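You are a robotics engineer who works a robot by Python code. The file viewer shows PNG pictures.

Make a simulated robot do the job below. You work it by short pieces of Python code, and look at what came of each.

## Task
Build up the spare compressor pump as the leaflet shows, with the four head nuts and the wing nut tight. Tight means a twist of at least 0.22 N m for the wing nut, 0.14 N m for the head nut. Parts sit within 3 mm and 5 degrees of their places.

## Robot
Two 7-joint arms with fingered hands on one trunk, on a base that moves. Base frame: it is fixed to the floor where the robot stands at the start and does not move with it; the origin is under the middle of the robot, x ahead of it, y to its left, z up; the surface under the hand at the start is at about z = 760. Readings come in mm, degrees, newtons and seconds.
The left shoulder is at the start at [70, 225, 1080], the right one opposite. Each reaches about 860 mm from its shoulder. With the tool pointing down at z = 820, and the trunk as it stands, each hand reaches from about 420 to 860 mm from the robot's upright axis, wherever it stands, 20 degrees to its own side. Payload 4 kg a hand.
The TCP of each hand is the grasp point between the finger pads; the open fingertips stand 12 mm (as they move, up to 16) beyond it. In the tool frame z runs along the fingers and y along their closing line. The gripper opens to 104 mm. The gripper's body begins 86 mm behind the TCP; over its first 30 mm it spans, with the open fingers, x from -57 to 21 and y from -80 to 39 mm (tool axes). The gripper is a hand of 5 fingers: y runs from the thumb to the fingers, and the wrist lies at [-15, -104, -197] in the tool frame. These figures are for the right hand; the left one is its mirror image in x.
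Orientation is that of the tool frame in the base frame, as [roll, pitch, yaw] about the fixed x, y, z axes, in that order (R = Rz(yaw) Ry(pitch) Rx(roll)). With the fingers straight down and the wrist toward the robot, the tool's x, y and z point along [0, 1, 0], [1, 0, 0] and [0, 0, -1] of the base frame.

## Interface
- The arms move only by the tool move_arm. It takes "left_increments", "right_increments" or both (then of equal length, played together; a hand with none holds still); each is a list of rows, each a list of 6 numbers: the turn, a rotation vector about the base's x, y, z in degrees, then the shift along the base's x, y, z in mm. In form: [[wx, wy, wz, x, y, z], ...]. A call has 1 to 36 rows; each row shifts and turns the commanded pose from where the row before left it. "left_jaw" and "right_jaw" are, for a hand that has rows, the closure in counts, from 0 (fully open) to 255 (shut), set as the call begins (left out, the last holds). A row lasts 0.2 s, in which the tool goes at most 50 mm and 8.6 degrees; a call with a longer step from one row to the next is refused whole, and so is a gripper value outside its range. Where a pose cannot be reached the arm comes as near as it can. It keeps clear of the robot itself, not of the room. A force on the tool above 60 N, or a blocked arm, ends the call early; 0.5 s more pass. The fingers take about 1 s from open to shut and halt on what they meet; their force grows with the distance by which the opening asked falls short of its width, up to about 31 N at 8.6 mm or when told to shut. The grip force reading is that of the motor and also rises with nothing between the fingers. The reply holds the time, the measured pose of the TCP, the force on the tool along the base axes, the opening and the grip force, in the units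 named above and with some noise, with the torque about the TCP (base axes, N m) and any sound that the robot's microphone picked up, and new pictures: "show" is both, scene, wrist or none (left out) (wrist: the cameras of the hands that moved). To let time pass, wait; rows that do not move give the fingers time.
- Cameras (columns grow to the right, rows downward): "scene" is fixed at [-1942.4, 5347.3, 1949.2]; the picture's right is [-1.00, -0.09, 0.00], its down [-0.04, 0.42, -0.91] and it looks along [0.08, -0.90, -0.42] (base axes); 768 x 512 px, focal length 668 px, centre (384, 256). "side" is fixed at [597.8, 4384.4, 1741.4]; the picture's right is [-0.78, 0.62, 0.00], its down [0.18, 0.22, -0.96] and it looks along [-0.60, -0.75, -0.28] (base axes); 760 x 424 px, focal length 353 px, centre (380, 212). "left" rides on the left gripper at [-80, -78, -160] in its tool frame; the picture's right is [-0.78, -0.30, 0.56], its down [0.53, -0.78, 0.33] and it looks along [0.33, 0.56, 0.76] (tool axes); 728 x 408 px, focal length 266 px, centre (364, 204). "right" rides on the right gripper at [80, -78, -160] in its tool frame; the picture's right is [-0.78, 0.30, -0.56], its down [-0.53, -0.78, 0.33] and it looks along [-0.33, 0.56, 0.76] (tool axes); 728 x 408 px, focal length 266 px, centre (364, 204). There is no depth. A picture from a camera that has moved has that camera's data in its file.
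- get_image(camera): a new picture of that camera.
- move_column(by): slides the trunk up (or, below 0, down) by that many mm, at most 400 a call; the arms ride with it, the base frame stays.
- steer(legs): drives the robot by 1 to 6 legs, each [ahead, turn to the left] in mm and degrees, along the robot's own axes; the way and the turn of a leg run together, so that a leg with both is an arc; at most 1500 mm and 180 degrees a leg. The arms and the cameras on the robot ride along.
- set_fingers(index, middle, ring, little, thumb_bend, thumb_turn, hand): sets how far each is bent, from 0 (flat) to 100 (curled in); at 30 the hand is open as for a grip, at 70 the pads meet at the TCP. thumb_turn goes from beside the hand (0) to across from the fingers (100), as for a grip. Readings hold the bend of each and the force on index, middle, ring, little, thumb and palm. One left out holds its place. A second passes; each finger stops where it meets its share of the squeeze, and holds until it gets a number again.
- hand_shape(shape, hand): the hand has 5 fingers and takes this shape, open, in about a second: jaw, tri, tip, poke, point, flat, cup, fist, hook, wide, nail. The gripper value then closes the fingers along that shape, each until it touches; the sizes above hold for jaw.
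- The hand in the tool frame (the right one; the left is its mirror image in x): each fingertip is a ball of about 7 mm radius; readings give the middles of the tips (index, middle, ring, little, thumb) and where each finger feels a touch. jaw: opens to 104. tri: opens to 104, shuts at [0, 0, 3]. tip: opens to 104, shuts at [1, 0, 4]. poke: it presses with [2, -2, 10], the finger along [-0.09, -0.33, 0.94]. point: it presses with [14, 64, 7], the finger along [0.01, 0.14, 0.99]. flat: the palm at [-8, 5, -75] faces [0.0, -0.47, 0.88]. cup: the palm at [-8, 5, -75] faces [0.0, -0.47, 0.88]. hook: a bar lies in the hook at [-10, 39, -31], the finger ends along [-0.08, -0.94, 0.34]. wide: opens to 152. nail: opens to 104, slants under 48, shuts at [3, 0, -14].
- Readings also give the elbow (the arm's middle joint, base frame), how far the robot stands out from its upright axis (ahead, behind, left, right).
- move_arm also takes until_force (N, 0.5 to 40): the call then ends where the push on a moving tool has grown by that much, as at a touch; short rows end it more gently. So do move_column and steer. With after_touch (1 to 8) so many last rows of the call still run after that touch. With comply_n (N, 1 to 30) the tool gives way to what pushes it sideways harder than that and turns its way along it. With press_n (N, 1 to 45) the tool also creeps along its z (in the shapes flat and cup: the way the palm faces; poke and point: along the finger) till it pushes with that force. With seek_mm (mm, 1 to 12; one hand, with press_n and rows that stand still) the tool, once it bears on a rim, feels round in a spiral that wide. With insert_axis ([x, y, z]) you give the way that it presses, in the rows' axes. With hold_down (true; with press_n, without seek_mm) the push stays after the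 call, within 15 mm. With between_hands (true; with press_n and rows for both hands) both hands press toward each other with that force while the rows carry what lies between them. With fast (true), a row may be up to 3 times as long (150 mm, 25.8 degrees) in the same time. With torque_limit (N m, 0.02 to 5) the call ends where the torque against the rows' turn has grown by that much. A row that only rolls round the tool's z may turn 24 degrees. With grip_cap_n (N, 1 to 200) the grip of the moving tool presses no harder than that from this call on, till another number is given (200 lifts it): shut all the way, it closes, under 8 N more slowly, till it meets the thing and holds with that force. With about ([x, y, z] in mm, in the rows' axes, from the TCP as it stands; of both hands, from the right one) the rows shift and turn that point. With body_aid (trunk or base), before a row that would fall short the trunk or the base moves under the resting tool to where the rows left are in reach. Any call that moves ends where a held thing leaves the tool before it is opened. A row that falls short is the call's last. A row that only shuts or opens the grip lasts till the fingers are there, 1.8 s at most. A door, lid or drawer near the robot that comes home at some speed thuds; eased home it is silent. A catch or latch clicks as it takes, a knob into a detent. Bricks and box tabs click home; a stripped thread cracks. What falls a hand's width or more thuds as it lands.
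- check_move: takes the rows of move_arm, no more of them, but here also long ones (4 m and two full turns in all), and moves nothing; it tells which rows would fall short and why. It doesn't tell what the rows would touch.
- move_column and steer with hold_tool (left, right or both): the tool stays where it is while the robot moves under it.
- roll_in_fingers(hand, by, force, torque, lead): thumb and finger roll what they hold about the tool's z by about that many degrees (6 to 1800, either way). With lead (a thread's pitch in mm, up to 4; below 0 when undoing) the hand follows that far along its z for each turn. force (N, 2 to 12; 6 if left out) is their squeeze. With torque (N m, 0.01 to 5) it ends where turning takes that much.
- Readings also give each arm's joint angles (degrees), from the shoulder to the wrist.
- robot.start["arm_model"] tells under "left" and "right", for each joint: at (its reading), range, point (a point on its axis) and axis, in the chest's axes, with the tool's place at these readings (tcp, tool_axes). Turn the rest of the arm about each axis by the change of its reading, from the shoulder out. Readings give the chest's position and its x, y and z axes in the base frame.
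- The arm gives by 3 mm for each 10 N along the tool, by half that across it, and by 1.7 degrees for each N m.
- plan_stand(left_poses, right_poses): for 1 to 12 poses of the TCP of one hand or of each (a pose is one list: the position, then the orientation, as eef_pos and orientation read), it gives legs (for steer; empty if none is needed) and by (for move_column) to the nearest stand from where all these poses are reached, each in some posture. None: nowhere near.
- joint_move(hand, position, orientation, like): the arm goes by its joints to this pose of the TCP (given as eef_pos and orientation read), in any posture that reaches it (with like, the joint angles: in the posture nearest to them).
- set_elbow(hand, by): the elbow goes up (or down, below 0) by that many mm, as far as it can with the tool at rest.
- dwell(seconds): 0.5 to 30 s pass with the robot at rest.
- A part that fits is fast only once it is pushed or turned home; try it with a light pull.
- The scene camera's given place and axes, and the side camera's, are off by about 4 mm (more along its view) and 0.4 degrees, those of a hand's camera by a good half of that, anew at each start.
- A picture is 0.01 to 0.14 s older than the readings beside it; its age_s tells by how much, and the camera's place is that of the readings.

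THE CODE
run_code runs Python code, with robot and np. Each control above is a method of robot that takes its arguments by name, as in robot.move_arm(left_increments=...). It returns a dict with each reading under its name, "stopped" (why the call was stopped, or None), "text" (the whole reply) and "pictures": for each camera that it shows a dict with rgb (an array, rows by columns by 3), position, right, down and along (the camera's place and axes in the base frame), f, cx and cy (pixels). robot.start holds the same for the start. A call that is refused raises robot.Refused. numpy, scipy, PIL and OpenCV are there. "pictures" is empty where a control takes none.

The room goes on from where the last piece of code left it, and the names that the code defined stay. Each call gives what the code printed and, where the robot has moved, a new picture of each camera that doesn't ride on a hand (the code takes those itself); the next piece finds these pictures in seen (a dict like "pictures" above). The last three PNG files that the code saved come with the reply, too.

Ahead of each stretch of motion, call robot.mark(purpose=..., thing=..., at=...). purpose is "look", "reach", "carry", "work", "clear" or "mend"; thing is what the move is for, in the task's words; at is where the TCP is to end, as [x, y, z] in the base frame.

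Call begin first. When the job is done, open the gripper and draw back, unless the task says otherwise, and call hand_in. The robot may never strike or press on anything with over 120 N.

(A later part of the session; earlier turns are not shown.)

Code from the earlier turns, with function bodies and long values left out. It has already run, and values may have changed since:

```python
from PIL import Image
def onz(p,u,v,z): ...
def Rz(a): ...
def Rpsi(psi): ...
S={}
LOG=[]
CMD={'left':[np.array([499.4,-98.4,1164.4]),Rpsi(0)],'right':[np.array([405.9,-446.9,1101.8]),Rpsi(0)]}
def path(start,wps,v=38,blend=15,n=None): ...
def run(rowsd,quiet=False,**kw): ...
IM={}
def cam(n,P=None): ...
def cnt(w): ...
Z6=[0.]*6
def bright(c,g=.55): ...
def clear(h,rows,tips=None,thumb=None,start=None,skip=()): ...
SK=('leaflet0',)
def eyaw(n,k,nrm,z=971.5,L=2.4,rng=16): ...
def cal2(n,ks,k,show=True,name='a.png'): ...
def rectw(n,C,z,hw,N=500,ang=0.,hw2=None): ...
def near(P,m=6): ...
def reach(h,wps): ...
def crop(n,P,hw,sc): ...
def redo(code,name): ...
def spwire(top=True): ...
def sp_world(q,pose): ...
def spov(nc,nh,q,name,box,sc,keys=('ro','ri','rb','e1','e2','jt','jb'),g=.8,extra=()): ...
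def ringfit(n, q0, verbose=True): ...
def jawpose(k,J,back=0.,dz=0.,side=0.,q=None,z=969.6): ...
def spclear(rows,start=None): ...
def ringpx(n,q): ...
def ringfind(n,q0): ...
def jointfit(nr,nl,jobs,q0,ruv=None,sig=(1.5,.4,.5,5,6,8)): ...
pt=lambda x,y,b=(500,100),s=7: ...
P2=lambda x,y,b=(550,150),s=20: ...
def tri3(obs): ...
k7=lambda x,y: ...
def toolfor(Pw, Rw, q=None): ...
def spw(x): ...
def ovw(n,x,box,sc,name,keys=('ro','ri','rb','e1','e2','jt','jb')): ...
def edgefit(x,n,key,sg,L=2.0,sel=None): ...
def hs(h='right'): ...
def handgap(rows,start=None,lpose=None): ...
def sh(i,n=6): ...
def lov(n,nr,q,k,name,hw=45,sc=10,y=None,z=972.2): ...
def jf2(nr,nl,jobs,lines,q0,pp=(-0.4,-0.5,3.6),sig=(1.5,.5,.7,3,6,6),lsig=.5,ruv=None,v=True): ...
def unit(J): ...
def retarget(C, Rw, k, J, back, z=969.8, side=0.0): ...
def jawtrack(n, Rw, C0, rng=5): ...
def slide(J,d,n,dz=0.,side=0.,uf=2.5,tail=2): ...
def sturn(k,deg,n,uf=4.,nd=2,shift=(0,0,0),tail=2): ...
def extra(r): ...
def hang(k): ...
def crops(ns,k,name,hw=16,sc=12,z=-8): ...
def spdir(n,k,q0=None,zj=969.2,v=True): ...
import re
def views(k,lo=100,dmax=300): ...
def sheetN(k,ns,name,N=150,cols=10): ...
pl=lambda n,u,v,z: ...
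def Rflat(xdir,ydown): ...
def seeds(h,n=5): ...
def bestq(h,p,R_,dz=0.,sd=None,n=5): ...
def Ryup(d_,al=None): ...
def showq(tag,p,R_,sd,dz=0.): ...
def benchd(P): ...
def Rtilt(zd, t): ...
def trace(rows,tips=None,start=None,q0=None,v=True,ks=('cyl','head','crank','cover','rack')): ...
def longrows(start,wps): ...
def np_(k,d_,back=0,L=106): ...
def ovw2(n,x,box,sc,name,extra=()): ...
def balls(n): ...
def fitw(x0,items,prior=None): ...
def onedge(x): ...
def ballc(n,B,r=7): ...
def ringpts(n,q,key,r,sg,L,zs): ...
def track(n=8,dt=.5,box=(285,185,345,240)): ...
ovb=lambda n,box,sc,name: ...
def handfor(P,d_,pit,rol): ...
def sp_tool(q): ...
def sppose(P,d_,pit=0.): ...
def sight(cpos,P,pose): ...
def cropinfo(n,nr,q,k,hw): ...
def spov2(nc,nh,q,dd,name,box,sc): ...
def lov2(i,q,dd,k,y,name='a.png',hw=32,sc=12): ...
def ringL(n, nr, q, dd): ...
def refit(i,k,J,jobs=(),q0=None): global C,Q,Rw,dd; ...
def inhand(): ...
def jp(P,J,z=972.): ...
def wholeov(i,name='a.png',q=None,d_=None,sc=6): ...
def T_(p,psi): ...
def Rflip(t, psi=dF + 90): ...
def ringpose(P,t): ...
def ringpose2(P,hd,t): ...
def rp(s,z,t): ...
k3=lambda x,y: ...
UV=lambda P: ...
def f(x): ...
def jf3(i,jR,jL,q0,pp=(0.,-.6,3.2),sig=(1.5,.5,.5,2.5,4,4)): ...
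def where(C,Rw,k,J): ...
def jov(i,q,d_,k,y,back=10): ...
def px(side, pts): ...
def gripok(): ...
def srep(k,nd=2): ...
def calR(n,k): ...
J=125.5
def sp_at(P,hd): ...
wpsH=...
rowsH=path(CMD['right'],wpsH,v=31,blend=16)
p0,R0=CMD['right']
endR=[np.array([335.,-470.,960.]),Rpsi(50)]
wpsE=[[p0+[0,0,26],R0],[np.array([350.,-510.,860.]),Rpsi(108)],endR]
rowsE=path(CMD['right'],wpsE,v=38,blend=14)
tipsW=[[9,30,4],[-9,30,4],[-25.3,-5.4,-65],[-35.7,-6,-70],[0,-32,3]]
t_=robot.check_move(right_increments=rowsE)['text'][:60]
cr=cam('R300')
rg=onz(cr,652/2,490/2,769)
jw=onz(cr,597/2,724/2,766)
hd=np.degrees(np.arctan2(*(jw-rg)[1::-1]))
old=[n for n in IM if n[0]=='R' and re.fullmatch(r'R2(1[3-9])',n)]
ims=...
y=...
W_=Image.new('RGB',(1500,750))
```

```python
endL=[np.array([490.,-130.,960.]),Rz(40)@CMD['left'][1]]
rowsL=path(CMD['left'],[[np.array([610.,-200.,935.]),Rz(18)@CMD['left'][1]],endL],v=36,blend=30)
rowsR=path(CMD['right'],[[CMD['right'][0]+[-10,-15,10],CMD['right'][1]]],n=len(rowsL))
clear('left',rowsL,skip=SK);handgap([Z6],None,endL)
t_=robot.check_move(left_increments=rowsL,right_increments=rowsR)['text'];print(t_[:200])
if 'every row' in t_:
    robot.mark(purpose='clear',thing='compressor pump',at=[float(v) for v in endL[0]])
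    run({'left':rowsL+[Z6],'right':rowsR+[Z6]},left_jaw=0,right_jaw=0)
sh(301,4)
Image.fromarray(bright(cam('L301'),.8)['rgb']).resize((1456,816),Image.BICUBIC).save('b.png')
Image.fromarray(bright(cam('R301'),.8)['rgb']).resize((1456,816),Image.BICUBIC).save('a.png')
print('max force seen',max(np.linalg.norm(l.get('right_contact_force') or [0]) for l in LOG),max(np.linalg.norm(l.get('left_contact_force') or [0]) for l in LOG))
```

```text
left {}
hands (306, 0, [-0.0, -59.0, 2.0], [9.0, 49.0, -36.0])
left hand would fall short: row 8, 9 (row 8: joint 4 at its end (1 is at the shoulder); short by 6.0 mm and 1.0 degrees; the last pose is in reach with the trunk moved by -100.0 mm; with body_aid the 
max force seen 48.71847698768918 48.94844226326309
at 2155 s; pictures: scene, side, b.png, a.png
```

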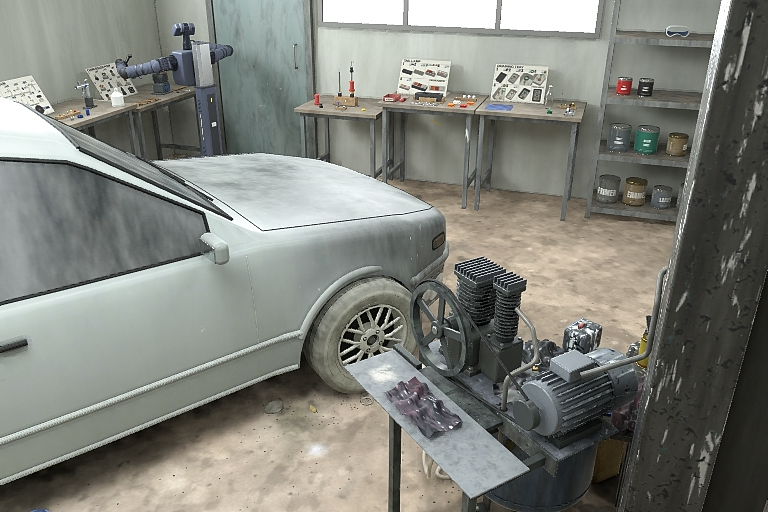

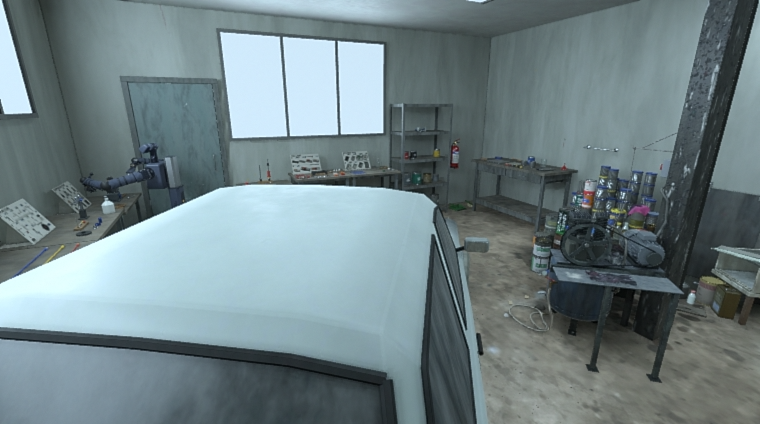

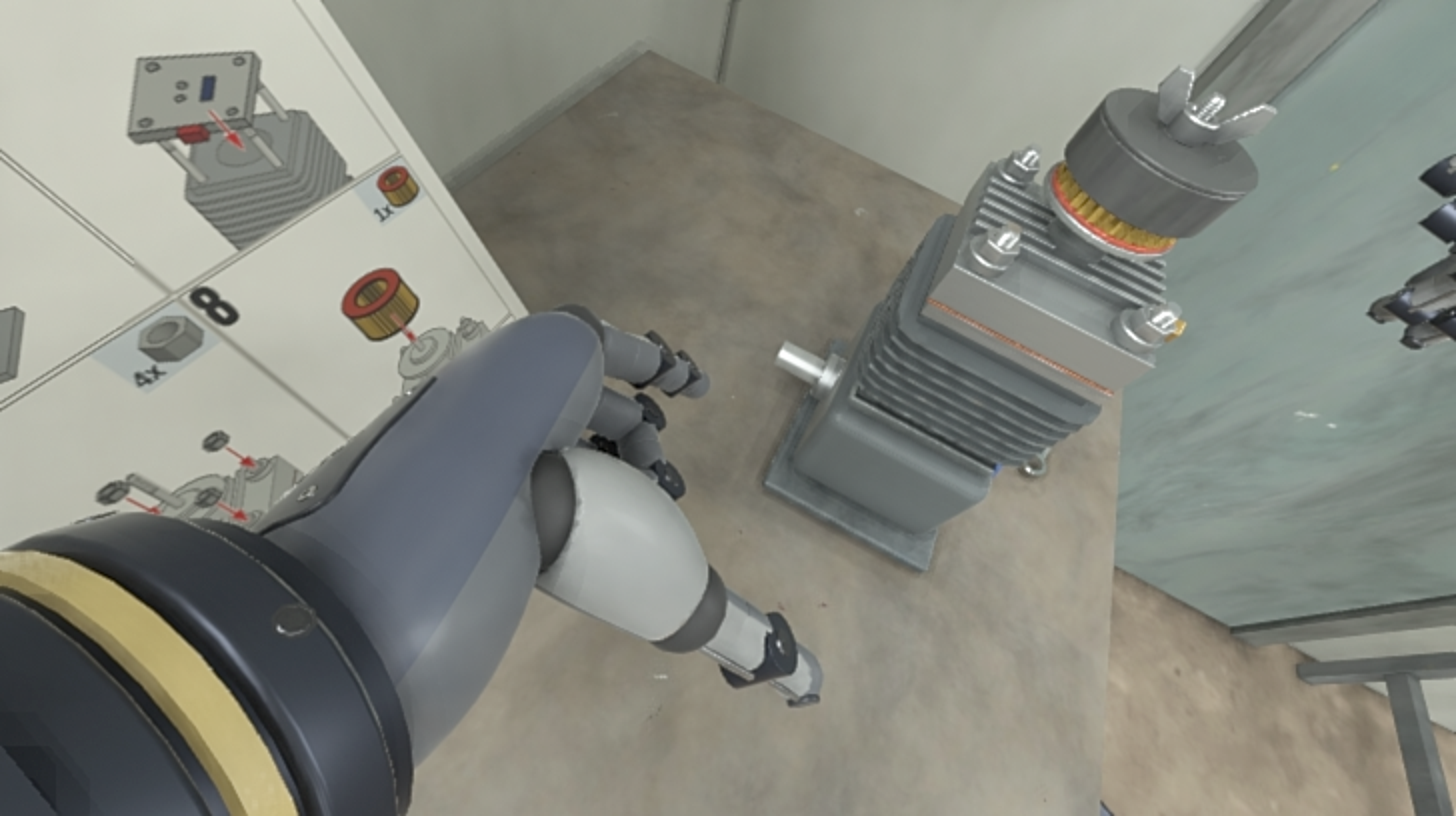

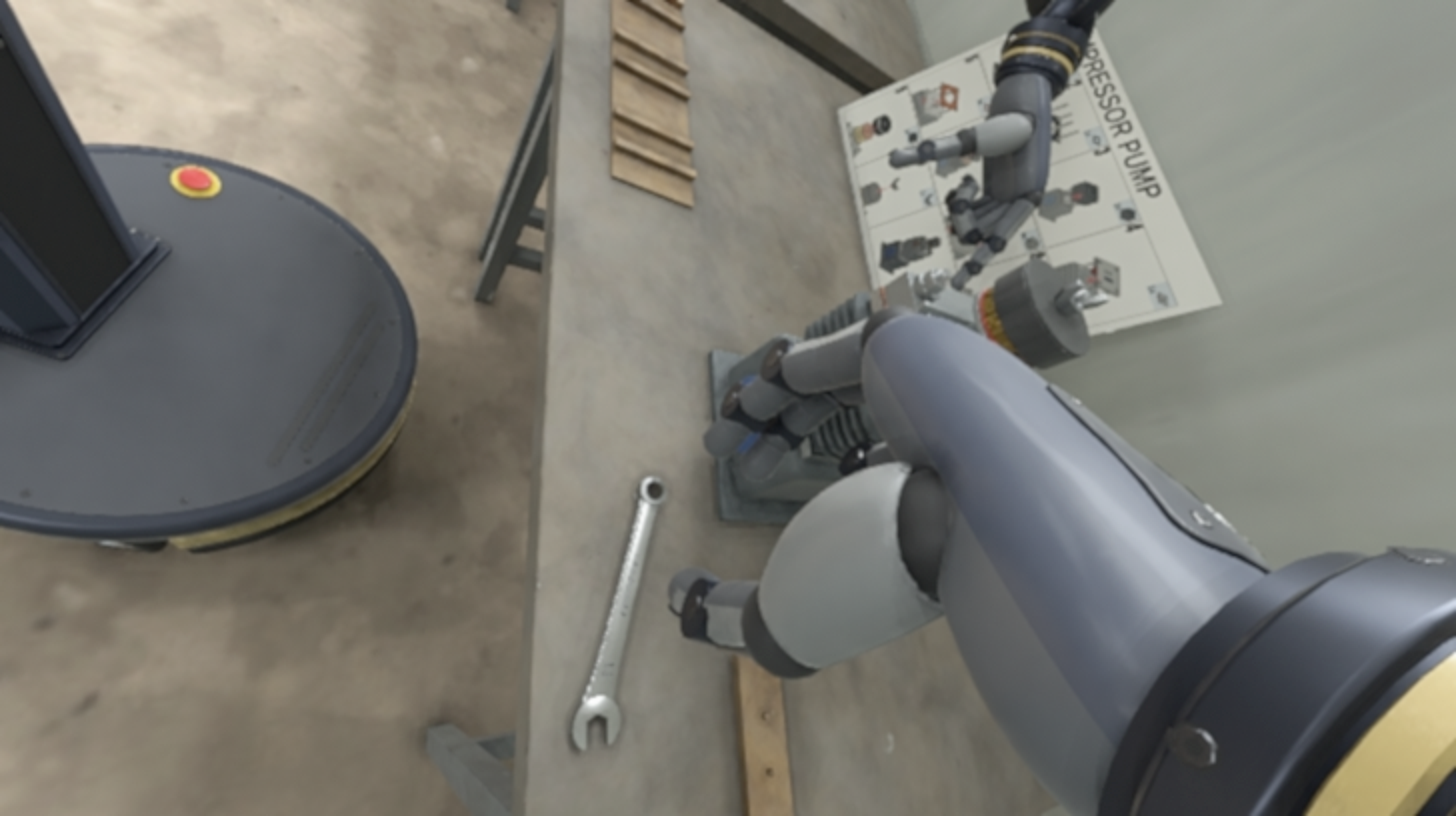

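```python
endL=[np.array([580.,-140.,945.]),Rz(22)@CMD['left'][1]]
rowsL=path(CMD['left'],[endL],v=34)
rowsR=path(CMD['right'],[[CMD['right'][0]+[-10,-15,10],CMD['right'][1]]],n=len(rowsL))
clear('left',rowsL,skip=SK)
t_=robot.check_move(left_increments=rowsL,right_increments=rowsR)['text'];print(t_[:120])
if 'fall short' not in t_:
    robot.mark(purpose='clear',thing='compressor pump',at=[float(v) for v in endL[0]])
    run({'left':rowsL+[Z6],'right':rowsR+[Z6]},left_jaw=0,right_jaw=0)
sh(302,4)
Image.fromarray(bright(cam('L302'),.8)['rgb']).resize((1456,816),Image.BICUBIC).save('b.png')
Image.fromarray(bright(cam('R302'),.8)['rgb']).resize((1456,816),Image.BICUBIC).save('a.png')
```

```text
left {}
every row is in reach
left fingertips at the last pose, as now bent (base frame): [[625.0, -180.0, 934.0], [607.0, -111.
left t 2159.0 pos [579.5, -142.0, 944.9] cmd [ 580. -140.  945.] rpy [-167.8, 45.1, 59.5] F [-0.3, 1.1, -0.2] T [0.02, -0.01, 0.01] 
  w 97.5 gf 0.0 [0.1, 0.0, 0.0, 0.0, 0.0, 0.1] q [70.3, 72.3, -68.7, 120.3, -82.5, 45.9, -127.5] el [521.4, 324.9, 1057.1] chest z 1092.3
right t 2159.0 pos [324.7, -485.1, 971.5] cmd [ 325.  -485.   970.6] rpy [-179.7, -0.3, 140.4] F [1.1, -0.1, -0.3] T [0.02, 0.0, -0.05] 
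  w 97.3 gf 0.1 [0.0, 0.1, 0.0, 0.0, 0.0, 0.1] q [95.8, 76.4, -82.3, 113.6, 121.6, -74.3, -43.2] el [-30.5, -596.4, 1105.6] chest z 1092.3
at 2162 s; pictures: scene, side, b.png, a.png
```

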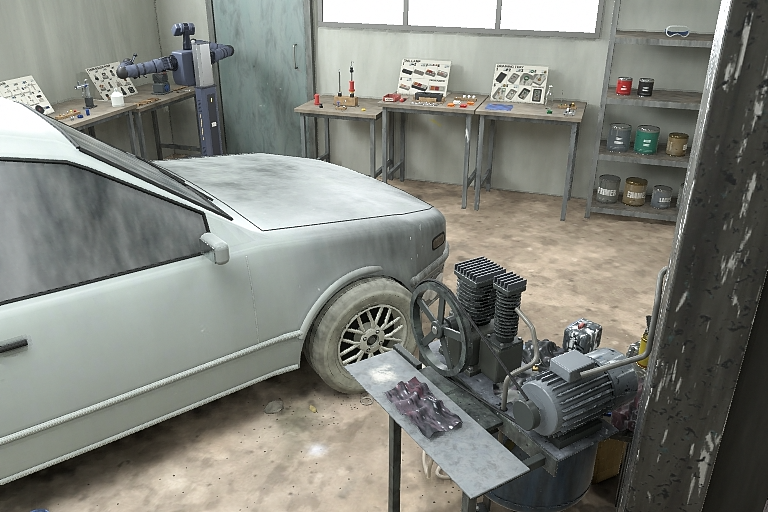

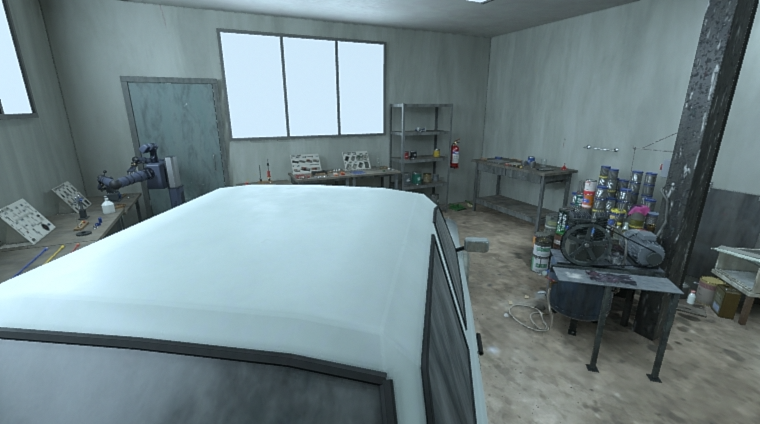

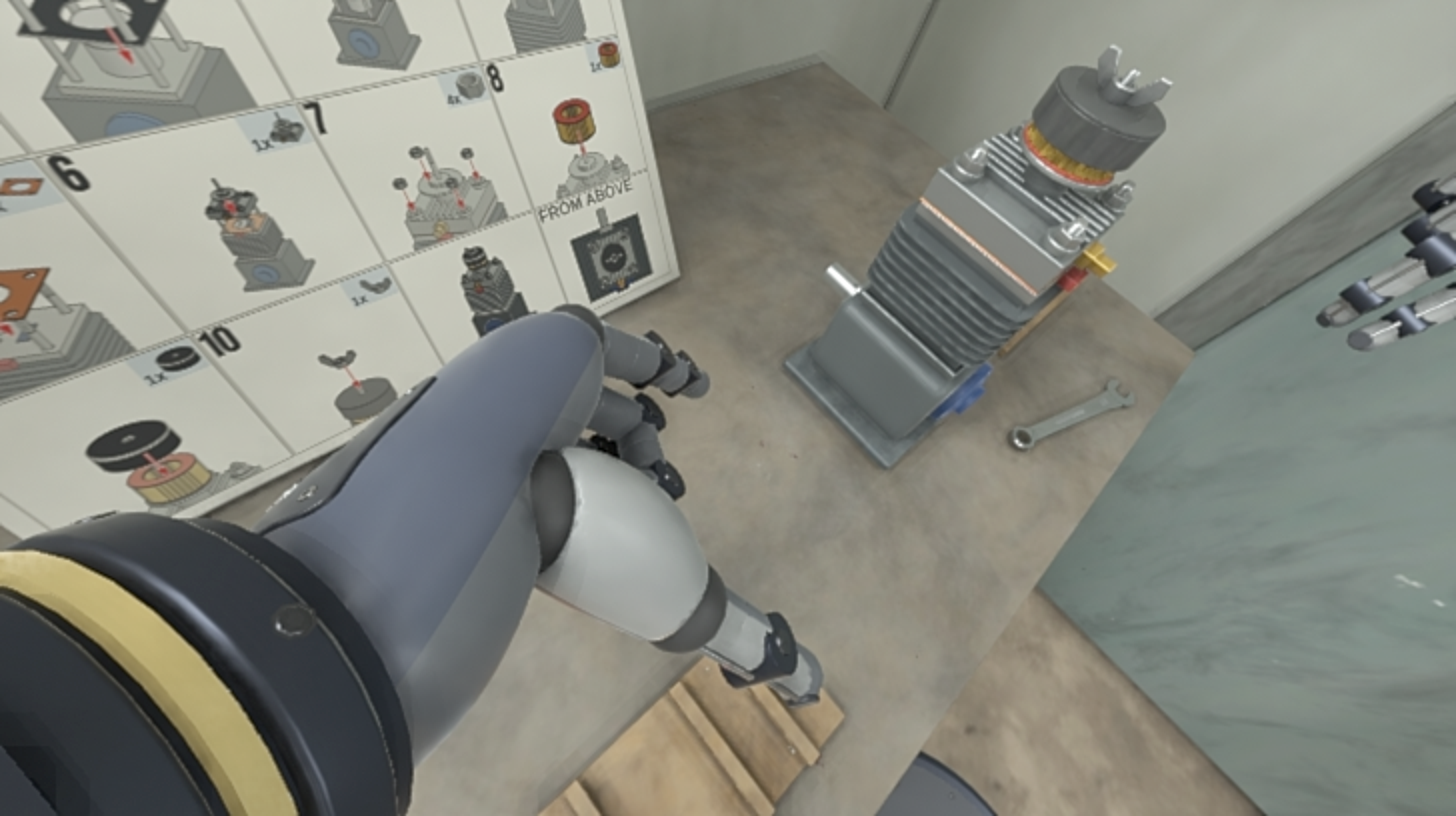

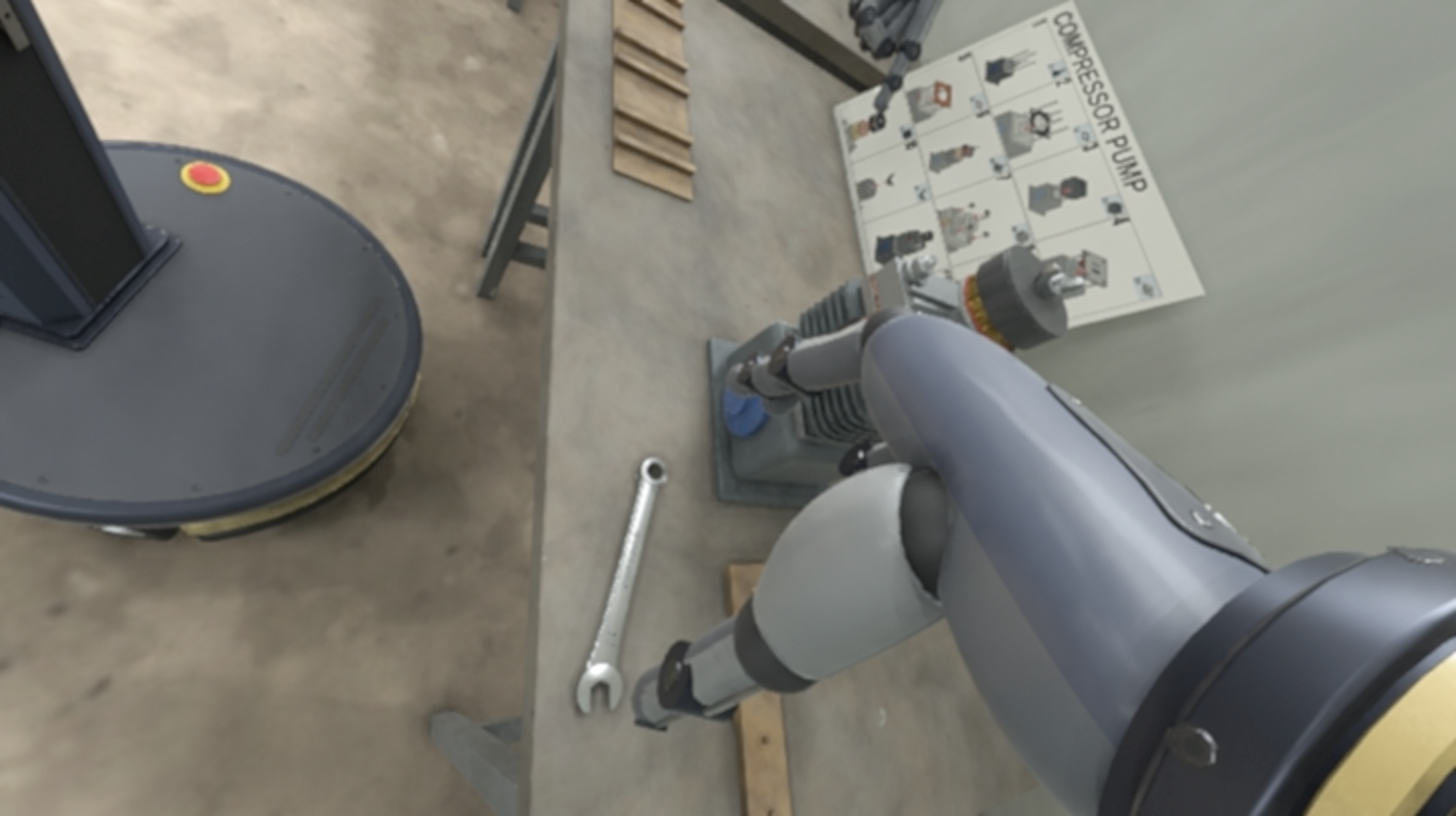

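Request:
hand_in()

```text
Handed in.
```

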